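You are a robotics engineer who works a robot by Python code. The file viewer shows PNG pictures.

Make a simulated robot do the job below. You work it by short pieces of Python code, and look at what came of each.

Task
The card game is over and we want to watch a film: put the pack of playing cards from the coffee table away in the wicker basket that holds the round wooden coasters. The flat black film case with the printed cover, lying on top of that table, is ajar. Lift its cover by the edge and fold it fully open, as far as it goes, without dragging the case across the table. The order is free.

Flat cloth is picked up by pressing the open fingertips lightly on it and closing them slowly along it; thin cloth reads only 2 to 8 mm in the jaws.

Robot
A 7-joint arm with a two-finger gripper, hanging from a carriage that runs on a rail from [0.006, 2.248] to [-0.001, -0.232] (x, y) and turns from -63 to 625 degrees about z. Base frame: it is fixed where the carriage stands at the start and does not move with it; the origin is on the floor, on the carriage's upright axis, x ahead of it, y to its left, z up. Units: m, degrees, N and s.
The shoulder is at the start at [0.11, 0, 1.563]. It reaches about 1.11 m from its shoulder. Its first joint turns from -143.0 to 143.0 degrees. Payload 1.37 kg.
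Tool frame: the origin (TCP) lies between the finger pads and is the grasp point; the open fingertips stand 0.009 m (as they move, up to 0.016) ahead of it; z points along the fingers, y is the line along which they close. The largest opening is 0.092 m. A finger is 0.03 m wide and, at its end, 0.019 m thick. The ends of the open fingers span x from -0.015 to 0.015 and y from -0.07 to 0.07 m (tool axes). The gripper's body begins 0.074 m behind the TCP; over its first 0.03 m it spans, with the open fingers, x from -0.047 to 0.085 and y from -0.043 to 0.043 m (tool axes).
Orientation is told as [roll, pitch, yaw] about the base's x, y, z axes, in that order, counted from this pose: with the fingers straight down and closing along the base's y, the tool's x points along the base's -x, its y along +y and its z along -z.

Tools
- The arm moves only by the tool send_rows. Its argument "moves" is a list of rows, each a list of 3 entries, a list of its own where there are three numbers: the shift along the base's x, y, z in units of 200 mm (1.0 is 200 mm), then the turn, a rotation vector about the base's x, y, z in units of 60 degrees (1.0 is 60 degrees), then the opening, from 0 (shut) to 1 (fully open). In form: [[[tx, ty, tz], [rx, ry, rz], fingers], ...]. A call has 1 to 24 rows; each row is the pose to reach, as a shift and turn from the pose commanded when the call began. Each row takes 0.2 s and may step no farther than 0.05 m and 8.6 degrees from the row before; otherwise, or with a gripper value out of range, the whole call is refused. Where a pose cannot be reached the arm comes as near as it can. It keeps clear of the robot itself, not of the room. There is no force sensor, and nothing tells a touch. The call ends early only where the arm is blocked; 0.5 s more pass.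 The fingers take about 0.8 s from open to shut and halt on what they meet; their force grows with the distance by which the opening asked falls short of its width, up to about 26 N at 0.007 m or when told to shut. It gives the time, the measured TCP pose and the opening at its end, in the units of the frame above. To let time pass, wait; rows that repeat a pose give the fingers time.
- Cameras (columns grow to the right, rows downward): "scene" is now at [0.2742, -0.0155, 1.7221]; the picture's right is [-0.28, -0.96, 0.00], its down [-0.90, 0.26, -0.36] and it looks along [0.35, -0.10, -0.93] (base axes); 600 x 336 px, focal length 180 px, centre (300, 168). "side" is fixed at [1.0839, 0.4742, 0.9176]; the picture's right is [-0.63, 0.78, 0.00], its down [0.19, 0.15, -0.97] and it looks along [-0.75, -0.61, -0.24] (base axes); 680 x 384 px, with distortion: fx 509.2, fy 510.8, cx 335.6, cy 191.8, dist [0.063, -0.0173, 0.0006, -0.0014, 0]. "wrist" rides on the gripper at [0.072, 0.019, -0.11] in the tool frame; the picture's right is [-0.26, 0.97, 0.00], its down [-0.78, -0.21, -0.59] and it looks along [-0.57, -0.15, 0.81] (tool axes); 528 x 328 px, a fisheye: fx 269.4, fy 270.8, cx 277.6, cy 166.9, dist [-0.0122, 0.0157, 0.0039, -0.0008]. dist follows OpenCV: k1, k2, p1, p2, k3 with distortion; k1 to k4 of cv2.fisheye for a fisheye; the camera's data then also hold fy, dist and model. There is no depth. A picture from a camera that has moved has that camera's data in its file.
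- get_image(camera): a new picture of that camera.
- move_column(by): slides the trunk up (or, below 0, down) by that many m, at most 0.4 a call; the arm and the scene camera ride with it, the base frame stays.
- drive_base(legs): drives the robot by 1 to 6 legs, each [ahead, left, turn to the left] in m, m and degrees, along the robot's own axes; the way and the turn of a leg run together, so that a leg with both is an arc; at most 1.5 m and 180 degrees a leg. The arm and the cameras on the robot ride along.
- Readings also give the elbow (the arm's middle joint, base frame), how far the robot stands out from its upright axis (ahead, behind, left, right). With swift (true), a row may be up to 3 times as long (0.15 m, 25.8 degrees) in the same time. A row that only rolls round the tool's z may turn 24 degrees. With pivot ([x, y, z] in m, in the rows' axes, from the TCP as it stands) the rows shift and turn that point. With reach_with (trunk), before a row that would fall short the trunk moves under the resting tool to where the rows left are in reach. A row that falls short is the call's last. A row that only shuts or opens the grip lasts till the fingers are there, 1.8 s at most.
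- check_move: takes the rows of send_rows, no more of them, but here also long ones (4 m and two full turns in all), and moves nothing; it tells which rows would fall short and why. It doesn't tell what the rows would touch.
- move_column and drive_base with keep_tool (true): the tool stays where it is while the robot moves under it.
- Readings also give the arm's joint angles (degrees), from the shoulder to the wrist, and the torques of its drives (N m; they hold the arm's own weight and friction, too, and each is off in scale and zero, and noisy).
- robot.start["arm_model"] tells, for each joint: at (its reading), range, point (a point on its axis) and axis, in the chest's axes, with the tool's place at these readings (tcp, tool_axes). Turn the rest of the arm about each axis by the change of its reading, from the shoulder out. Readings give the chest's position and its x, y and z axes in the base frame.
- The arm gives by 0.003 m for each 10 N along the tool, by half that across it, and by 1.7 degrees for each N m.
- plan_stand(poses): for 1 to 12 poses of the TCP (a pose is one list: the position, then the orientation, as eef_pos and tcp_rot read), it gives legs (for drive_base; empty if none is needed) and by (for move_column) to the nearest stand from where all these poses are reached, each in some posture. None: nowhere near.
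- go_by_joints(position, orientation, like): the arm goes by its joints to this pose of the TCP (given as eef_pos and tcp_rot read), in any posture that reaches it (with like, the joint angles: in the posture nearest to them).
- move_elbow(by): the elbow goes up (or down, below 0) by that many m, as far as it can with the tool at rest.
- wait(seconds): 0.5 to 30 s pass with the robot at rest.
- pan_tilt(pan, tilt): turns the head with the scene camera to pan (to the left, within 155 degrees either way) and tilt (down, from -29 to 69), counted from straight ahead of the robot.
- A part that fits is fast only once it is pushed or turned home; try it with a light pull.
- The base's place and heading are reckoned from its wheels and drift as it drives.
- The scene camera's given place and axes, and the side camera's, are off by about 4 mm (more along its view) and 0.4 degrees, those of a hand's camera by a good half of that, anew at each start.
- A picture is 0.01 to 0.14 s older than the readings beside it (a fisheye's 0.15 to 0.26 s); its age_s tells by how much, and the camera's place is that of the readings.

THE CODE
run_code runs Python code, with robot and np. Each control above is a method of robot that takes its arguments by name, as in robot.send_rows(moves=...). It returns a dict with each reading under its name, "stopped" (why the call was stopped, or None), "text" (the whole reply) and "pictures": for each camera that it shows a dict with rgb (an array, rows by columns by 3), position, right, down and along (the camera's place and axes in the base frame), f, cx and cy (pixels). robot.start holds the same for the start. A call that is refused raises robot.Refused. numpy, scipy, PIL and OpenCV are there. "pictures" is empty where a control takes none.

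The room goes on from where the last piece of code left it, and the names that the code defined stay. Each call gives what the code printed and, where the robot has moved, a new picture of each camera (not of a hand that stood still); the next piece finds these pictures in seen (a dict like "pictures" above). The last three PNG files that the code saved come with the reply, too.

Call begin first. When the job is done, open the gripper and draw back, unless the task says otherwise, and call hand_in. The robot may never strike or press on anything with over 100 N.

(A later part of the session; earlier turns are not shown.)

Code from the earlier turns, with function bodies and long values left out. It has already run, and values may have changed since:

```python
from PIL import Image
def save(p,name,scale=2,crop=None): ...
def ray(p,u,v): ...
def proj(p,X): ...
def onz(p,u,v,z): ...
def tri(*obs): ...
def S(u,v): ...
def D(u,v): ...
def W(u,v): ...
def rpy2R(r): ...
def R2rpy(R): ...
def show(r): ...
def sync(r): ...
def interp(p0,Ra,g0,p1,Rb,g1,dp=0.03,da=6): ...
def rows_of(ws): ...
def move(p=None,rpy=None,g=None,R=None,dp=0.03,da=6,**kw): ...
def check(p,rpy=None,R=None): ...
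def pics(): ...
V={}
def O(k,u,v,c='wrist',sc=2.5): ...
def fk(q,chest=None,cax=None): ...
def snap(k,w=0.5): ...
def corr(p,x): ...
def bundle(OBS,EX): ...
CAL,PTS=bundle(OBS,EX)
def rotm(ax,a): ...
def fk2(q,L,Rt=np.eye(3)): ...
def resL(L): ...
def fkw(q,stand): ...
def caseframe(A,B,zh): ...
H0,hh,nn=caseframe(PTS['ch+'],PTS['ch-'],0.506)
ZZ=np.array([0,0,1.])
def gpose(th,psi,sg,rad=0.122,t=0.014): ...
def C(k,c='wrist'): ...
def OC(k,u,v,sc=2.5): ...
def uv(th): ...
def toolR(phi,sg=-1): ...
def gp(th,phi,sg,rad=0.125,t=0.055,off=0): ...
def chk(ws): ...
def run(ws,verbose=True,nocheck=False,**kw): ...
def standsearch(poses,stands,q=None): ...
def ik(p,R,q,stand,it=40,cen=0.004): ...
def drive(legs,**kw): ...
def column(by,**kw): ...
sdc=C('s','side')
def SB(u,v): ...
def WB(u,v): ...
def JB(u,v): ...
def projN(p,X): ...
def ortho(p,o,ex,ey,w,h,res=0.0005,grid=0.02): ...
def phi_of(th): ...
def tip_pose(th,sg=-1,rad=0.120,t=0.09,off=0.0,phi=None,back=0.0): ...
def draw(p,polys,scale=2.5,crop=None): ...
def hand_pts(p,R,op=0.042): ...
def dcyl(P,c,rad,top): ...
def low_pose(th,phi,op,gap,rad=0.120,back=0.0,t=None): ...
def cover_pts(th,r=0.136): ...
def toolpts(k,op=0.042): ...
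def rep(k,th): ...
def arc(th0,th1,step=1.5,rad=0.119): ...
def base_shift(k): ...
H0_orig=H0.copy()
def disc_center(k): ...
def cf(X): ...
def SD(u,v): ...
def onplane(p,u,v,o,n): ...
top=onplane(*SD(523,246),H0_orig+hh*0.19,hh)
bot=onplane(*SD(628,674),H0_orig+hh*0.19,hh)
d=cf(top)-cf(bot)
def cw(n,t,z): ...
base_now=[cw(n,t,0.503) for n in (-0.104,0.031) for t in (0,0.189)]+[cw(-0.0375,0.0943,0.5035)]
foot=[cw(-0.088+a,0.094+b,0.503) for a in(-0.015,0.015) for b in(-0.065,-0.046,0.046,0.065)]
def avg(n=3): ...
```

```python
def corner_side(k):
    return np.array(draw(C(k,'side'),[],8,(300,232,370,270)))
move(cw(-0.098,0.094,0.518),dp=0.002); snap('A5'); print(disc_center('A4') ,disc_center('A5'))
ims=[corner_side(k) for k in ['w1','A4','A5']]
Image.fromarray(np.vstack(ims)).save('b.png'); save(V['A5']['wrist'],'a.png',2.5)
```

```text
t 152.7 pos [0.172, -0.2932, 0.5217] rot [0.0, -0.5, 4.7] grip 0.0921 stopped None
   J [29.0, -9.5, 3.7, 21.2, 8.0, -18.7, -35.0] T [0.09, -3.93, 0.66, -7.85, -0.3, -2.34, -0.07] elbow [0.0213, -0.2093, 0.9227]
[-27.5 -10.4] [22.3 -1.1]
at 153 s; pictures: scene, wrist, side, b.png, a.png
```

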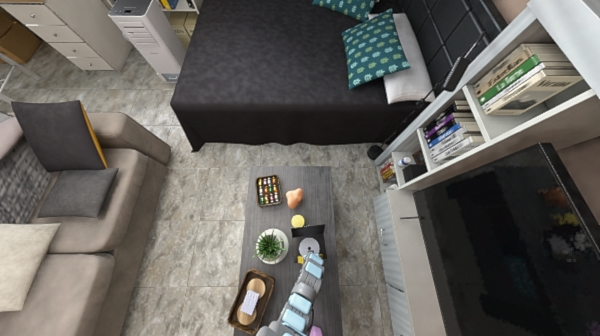

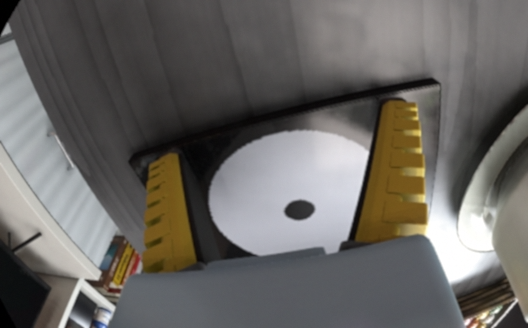

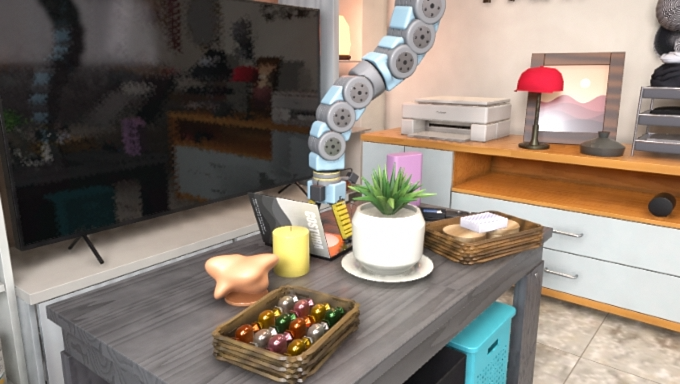

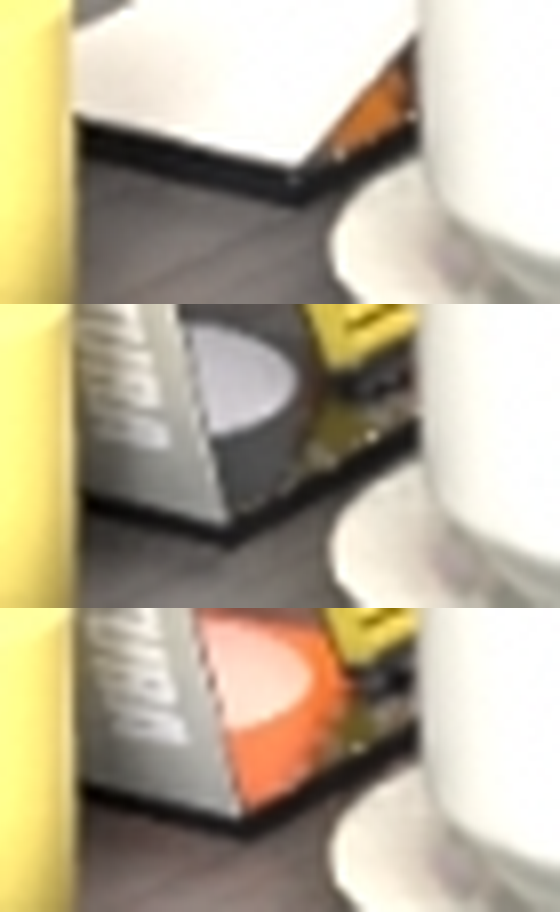

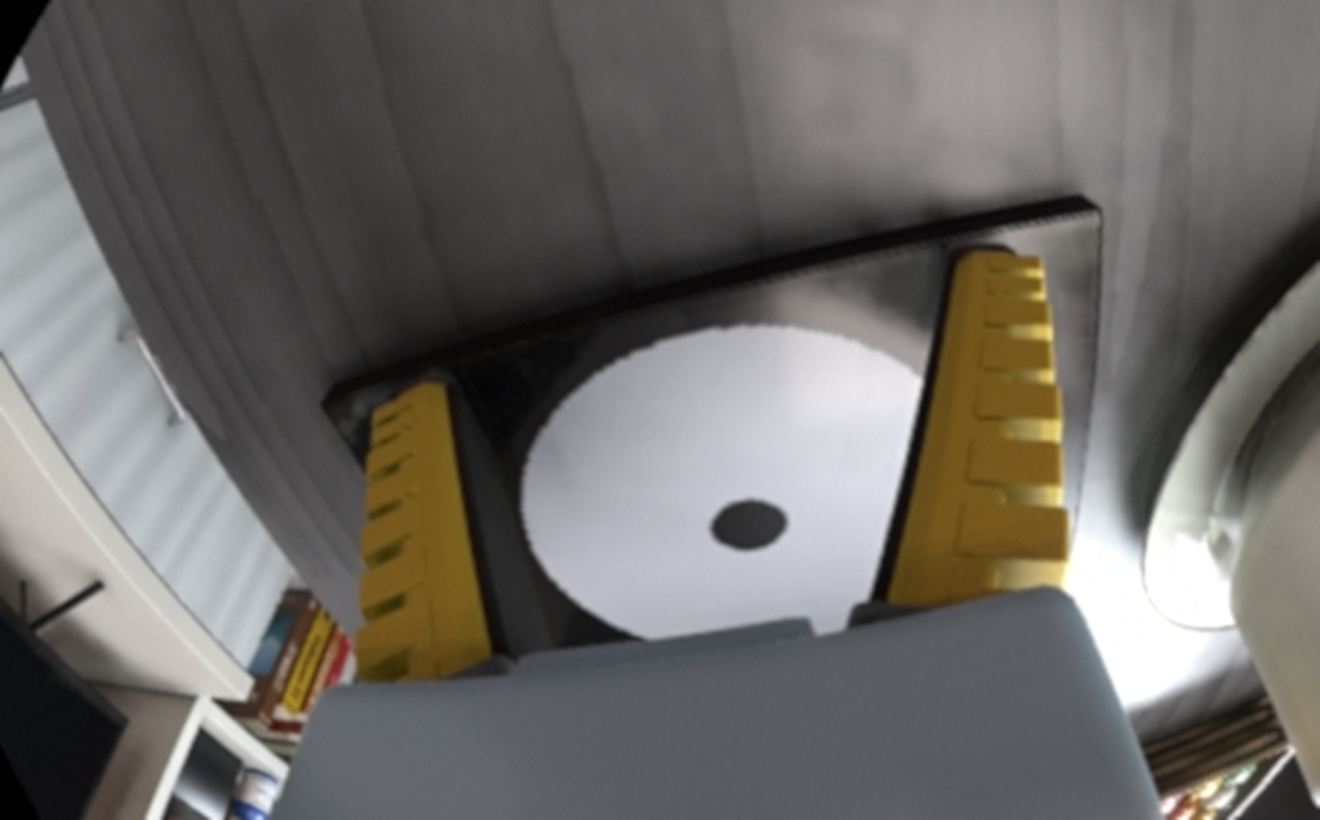

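```python
move(cw(-0.102,0.094,0.5195),dp=0.002,verbose=False)
move(cw(-0.120,0.094,0.5195),dp=0.0025); snap('A6'); print(disc_center('A6'))
move(cw(-0.119,0.094,0.545),dp=0.008); snap('A7'); print(disc_center('A7'))
ims=[corner_side(k) for k in ['w1','A6','A7']]
Image.fromarray(np.vstack(ims)).save('b.png')
base0=[cw(n,t,0.503) for n in (-0.135,0.0) for t in (0,0.189)]+[cw(-0.068,0.0943,0.5035)]
draw(C('A7'),[(base0,(255,0,0))]).save('a.png')
```

```text
t 156.1 pos [0.1479, -0.2947, 0.521] rot [0.0, -0.3, 4.8] grip 0.0921 stopped None
   J [29.2, -10.3, 5.1, 21.4, 10.9, -18.1, -35.4] T [-0.05, -0.41, 0.76, -1.28, -0.02, -0.56, -0.1] elbow [0.0012, -0.2089, 0.9289]
[-1.6 -2. ]
t 157.9 pos [0.1485, -0.292, 0.5458] rot [-0.1, -0.3, 4.9] grip 0.0921 stopped None
   J [31.7, -11.4, 5.4, 23.6, 10.5, -19.9, -35.8] T [-0.73, -0.68, 1.04, 1.72, 0.24, -0.1, -0.04] elbow [-0.0062, -0.1992, 0.9375]
[-1.8 -0.4]
at 158 s; pictures: scene, wrist, side, b.png, a.png
```

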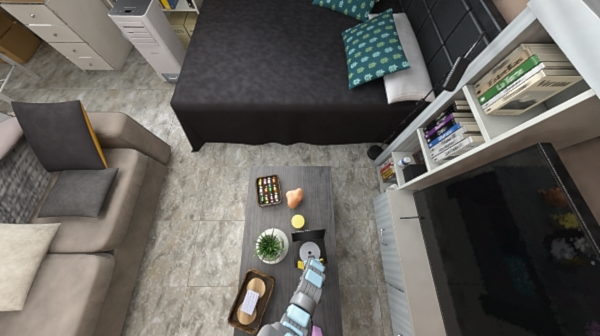

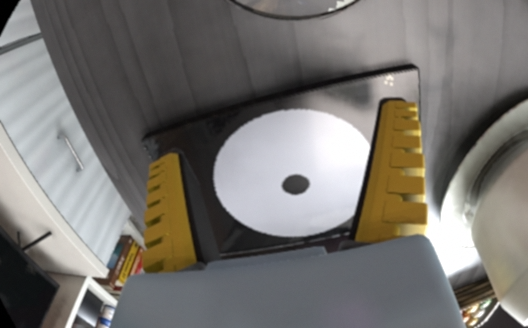

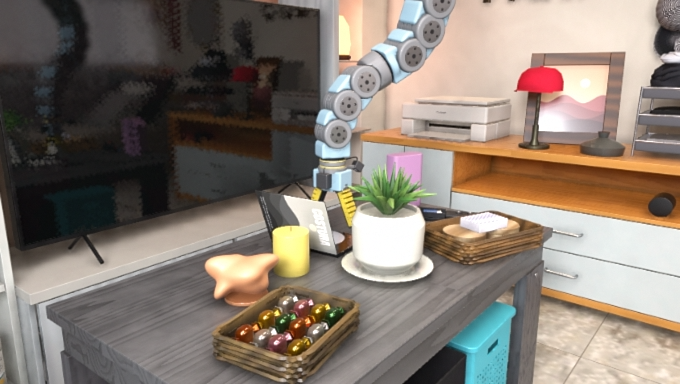

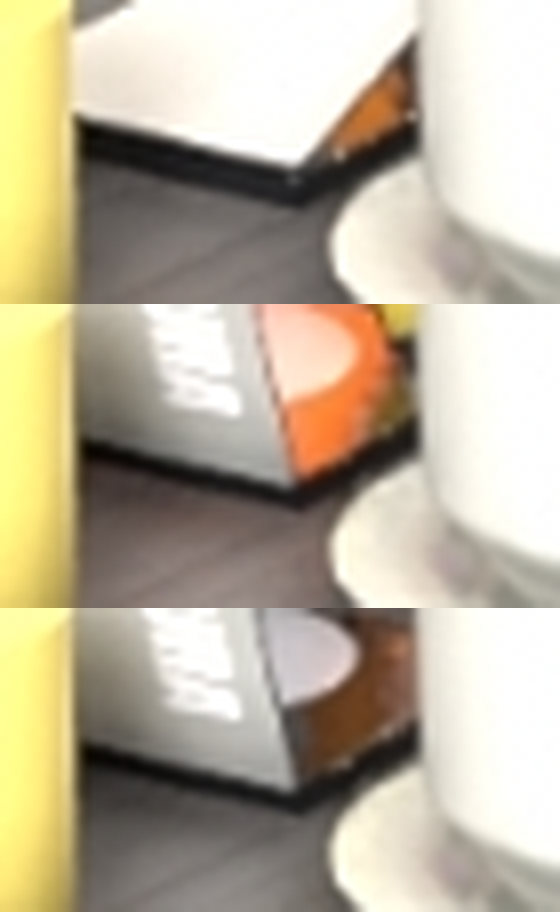

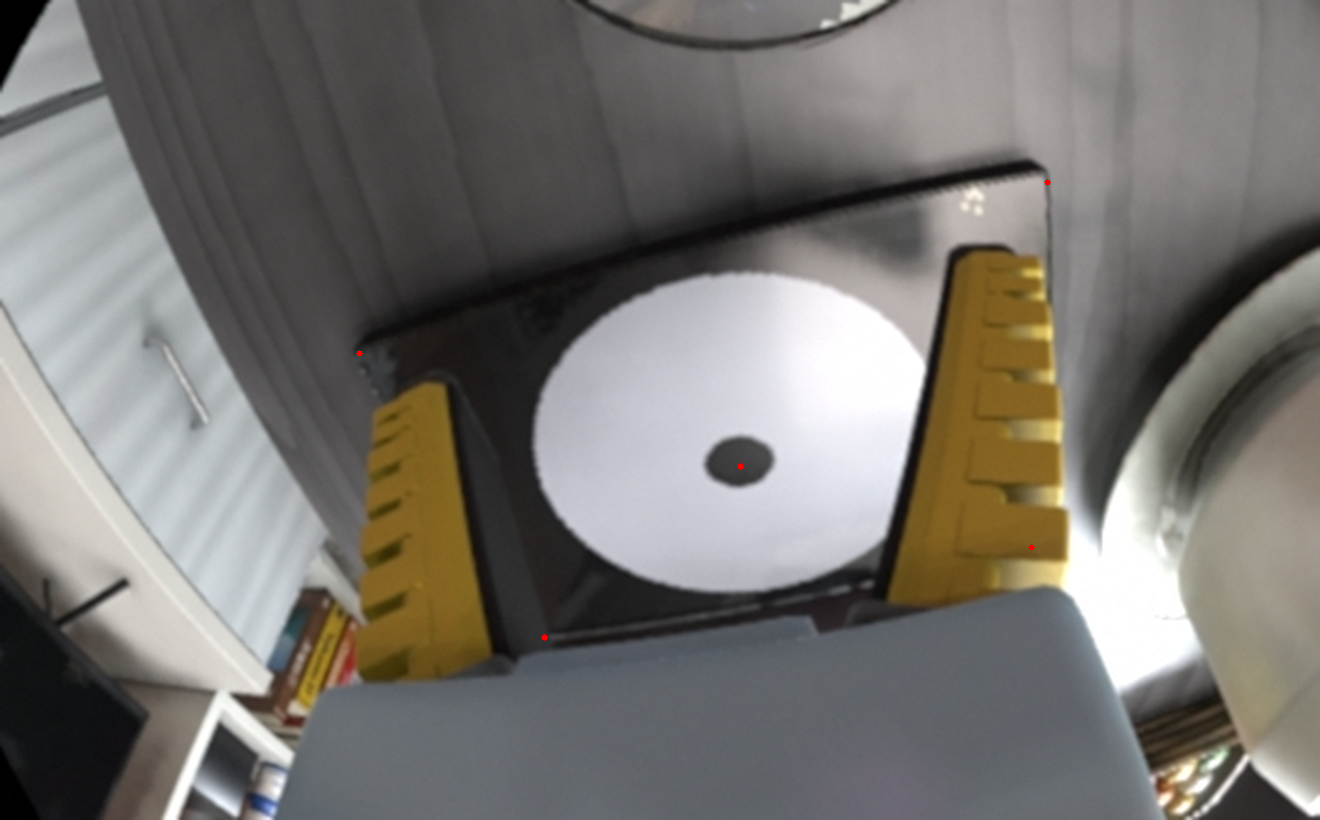

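```python
move(cw(-0.11,0.094,0.72),dp=0.025); snap('A8')
ims=[]
for k in ['z1','z2','z3','A2','A8','y2']:
    p=C(k,'side'); ims.append(ortho(p,cw(0.0,0.187,0.565),-nn,ZZ,0.10,0.085,0.00045,grid=0))
Image.fromarray(np.vstack([np.hstack(ims[:3]),np.hstack(ims[3:])])).save('a.png'); print(ims[0].shape)
```

```text
t 160.4 pos [0.1564, -0.2938, 0.7205] rot [-0.1, -0.4, 4.7] grip 0.0921 stopped None
   J [60.2, -15.5, 21.9, 35.2, 28.6, -28.5, -32.8] T [-1.85, 1.03, -0.32, 0.35, 0.13, 0.24, -0.03] elbow [-0.038, -0.1892, 1.0388]
(378, 445, 3)
at 161 s; pictures: scene, wrist, side, a.png
```

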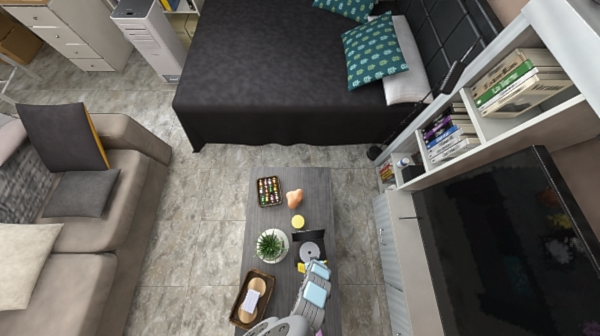

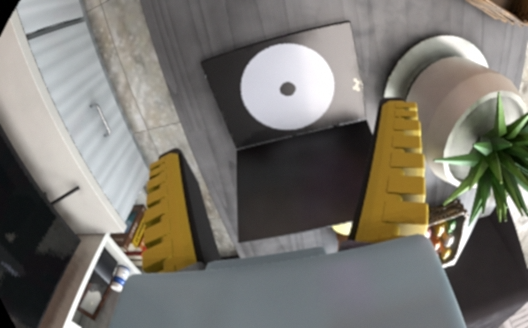

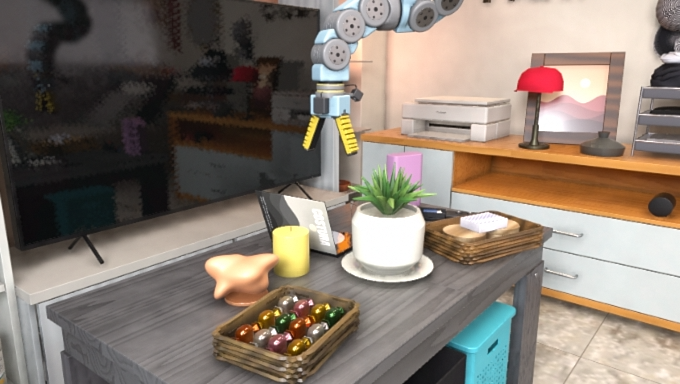

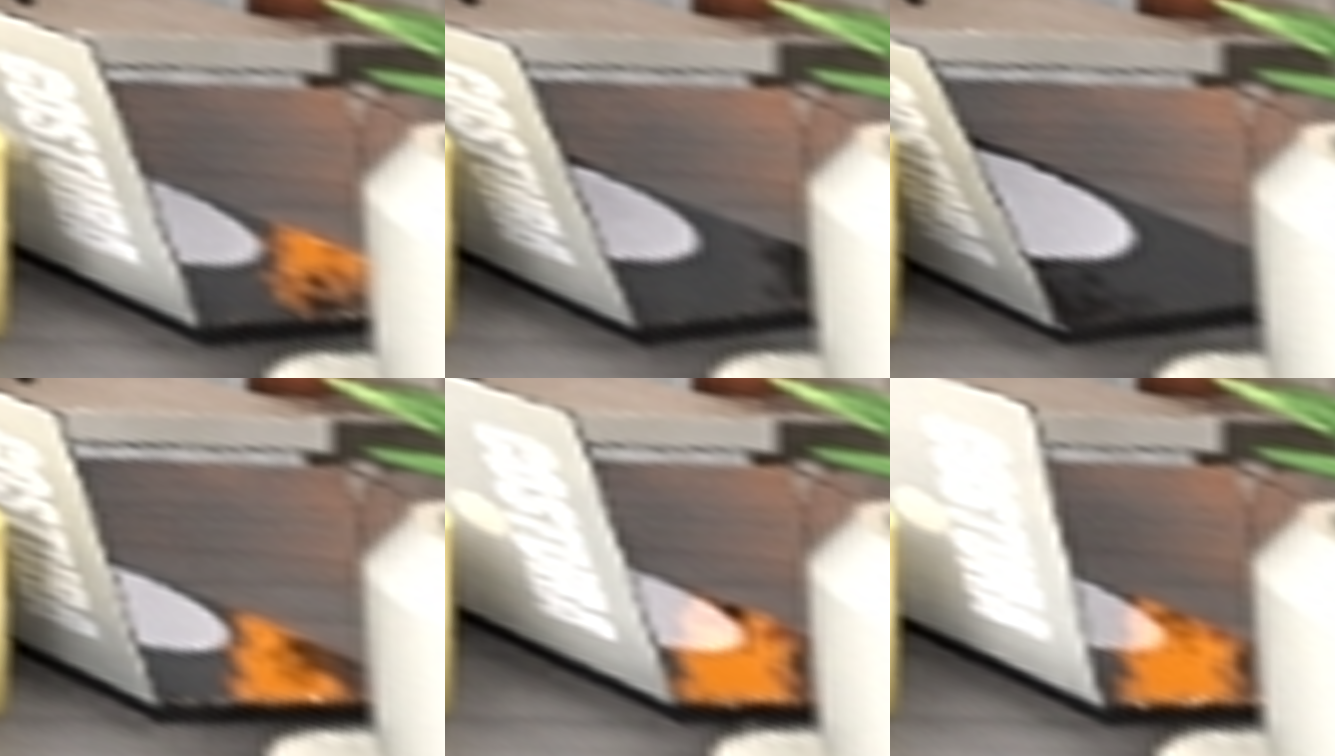

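```python
column(0.06)
move([0.15,-0.52,0.84],[0,0,0],dp=0.035)
robot.wait(seconds=5); snap('END')
a=V['s']['side']['rgb'][150:384,30:570];b=V['END']['side']['rgb'][150:384,30:570]
d=np.clip(np.abs(a.astype(int)-b.astype(int))*3,0,255).astype(np.uint8)
Image.fromarray(np.vstack([a,b,d])).resize((1080,1404),Image.LANCZOS).save('a.png')
save(V['END']['wrist'],'b.png',2.5)
```

```text
t 162.0 pos [0.1562, -0.2935, 0.7811] rot [-0.1, -0.3, 4.7] grip 0.0921 stopped None
   J [60.7, -15.5, 22.2, 35.3, 29.0, -28.5, -32.7] T [0.43, 0.1, 0.04, 2.34, 0.22, -0.01, -0.02] elbow [-0.0359, -0.1921, 1.0994]
   chest [-0.0013, -0.2203, 1.4986]
t 163.8 pos [0.1504, -0.5195, 0.8384] rot [0.0, 0.1, 0.3] grip 0.0921 stopped None
   J [73.6, -4.1, 26.1, 31.5, 51.7, -33.5, -46.2] T [-1.17, 7.38, 3.39, 0.33, 0.1, -0.07, 0.03] elbow [-0.0039, -0.3562, 1.1158]
at 169 s; pictures: scene, wrist, side, a.png, b.png
```

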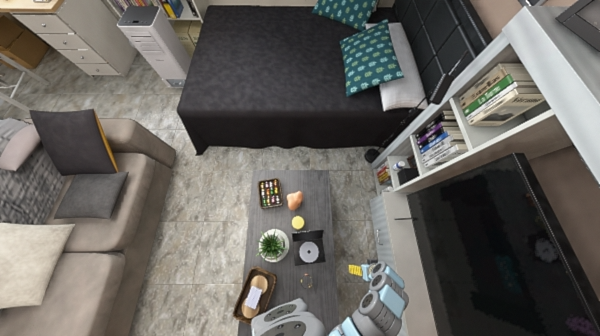

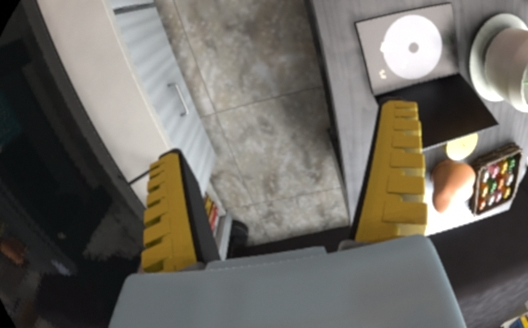

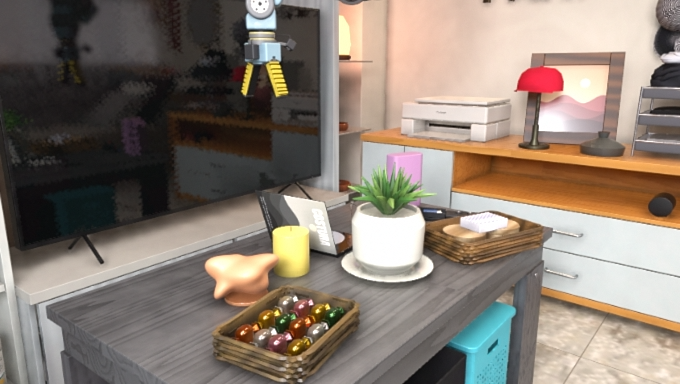

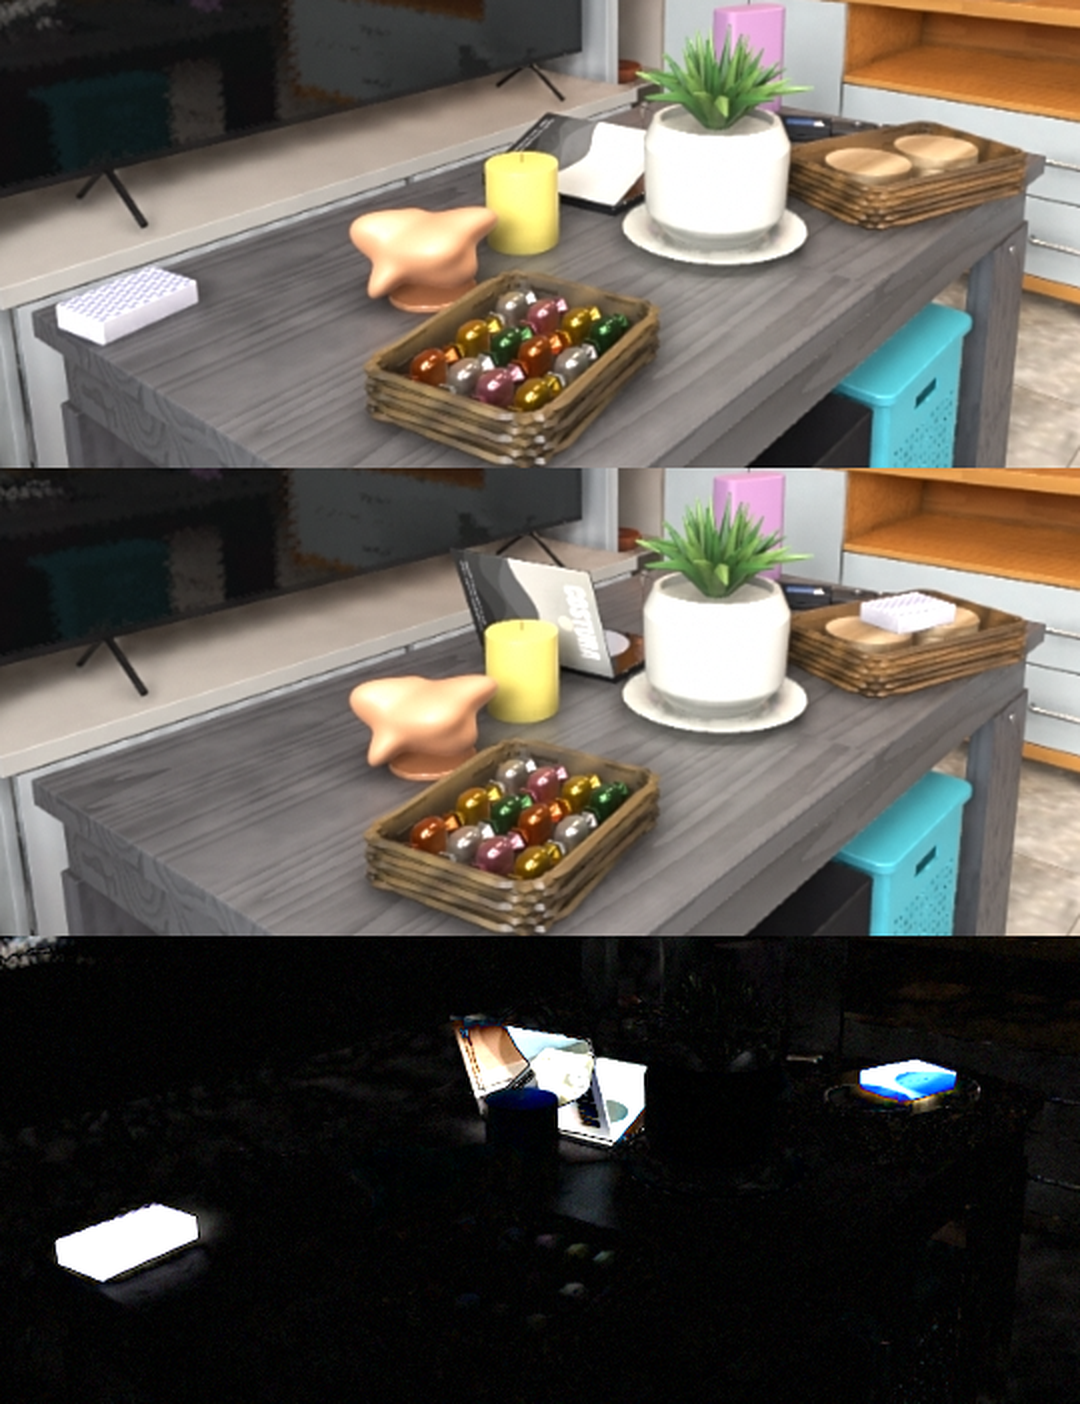

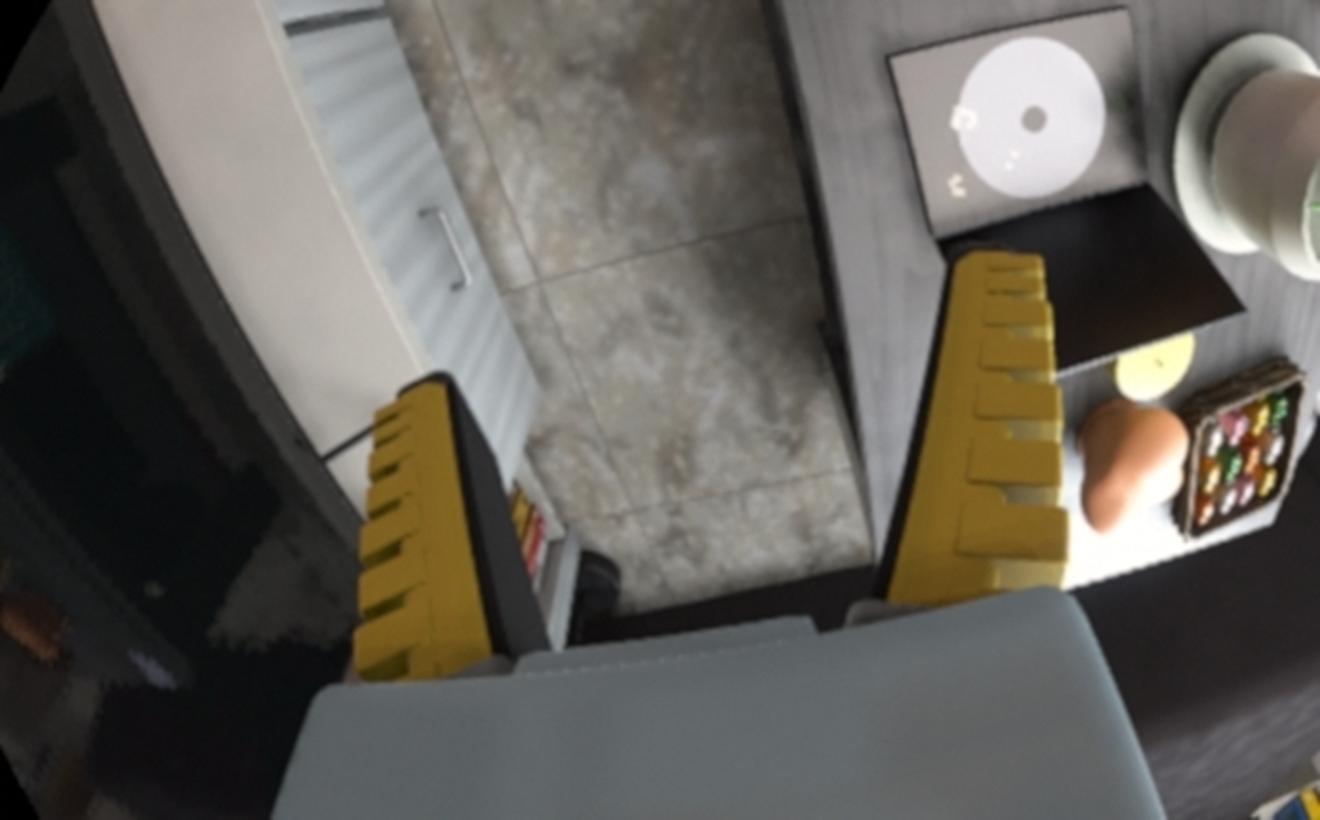

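Request:
hand_in()

```text
Handed in.
```

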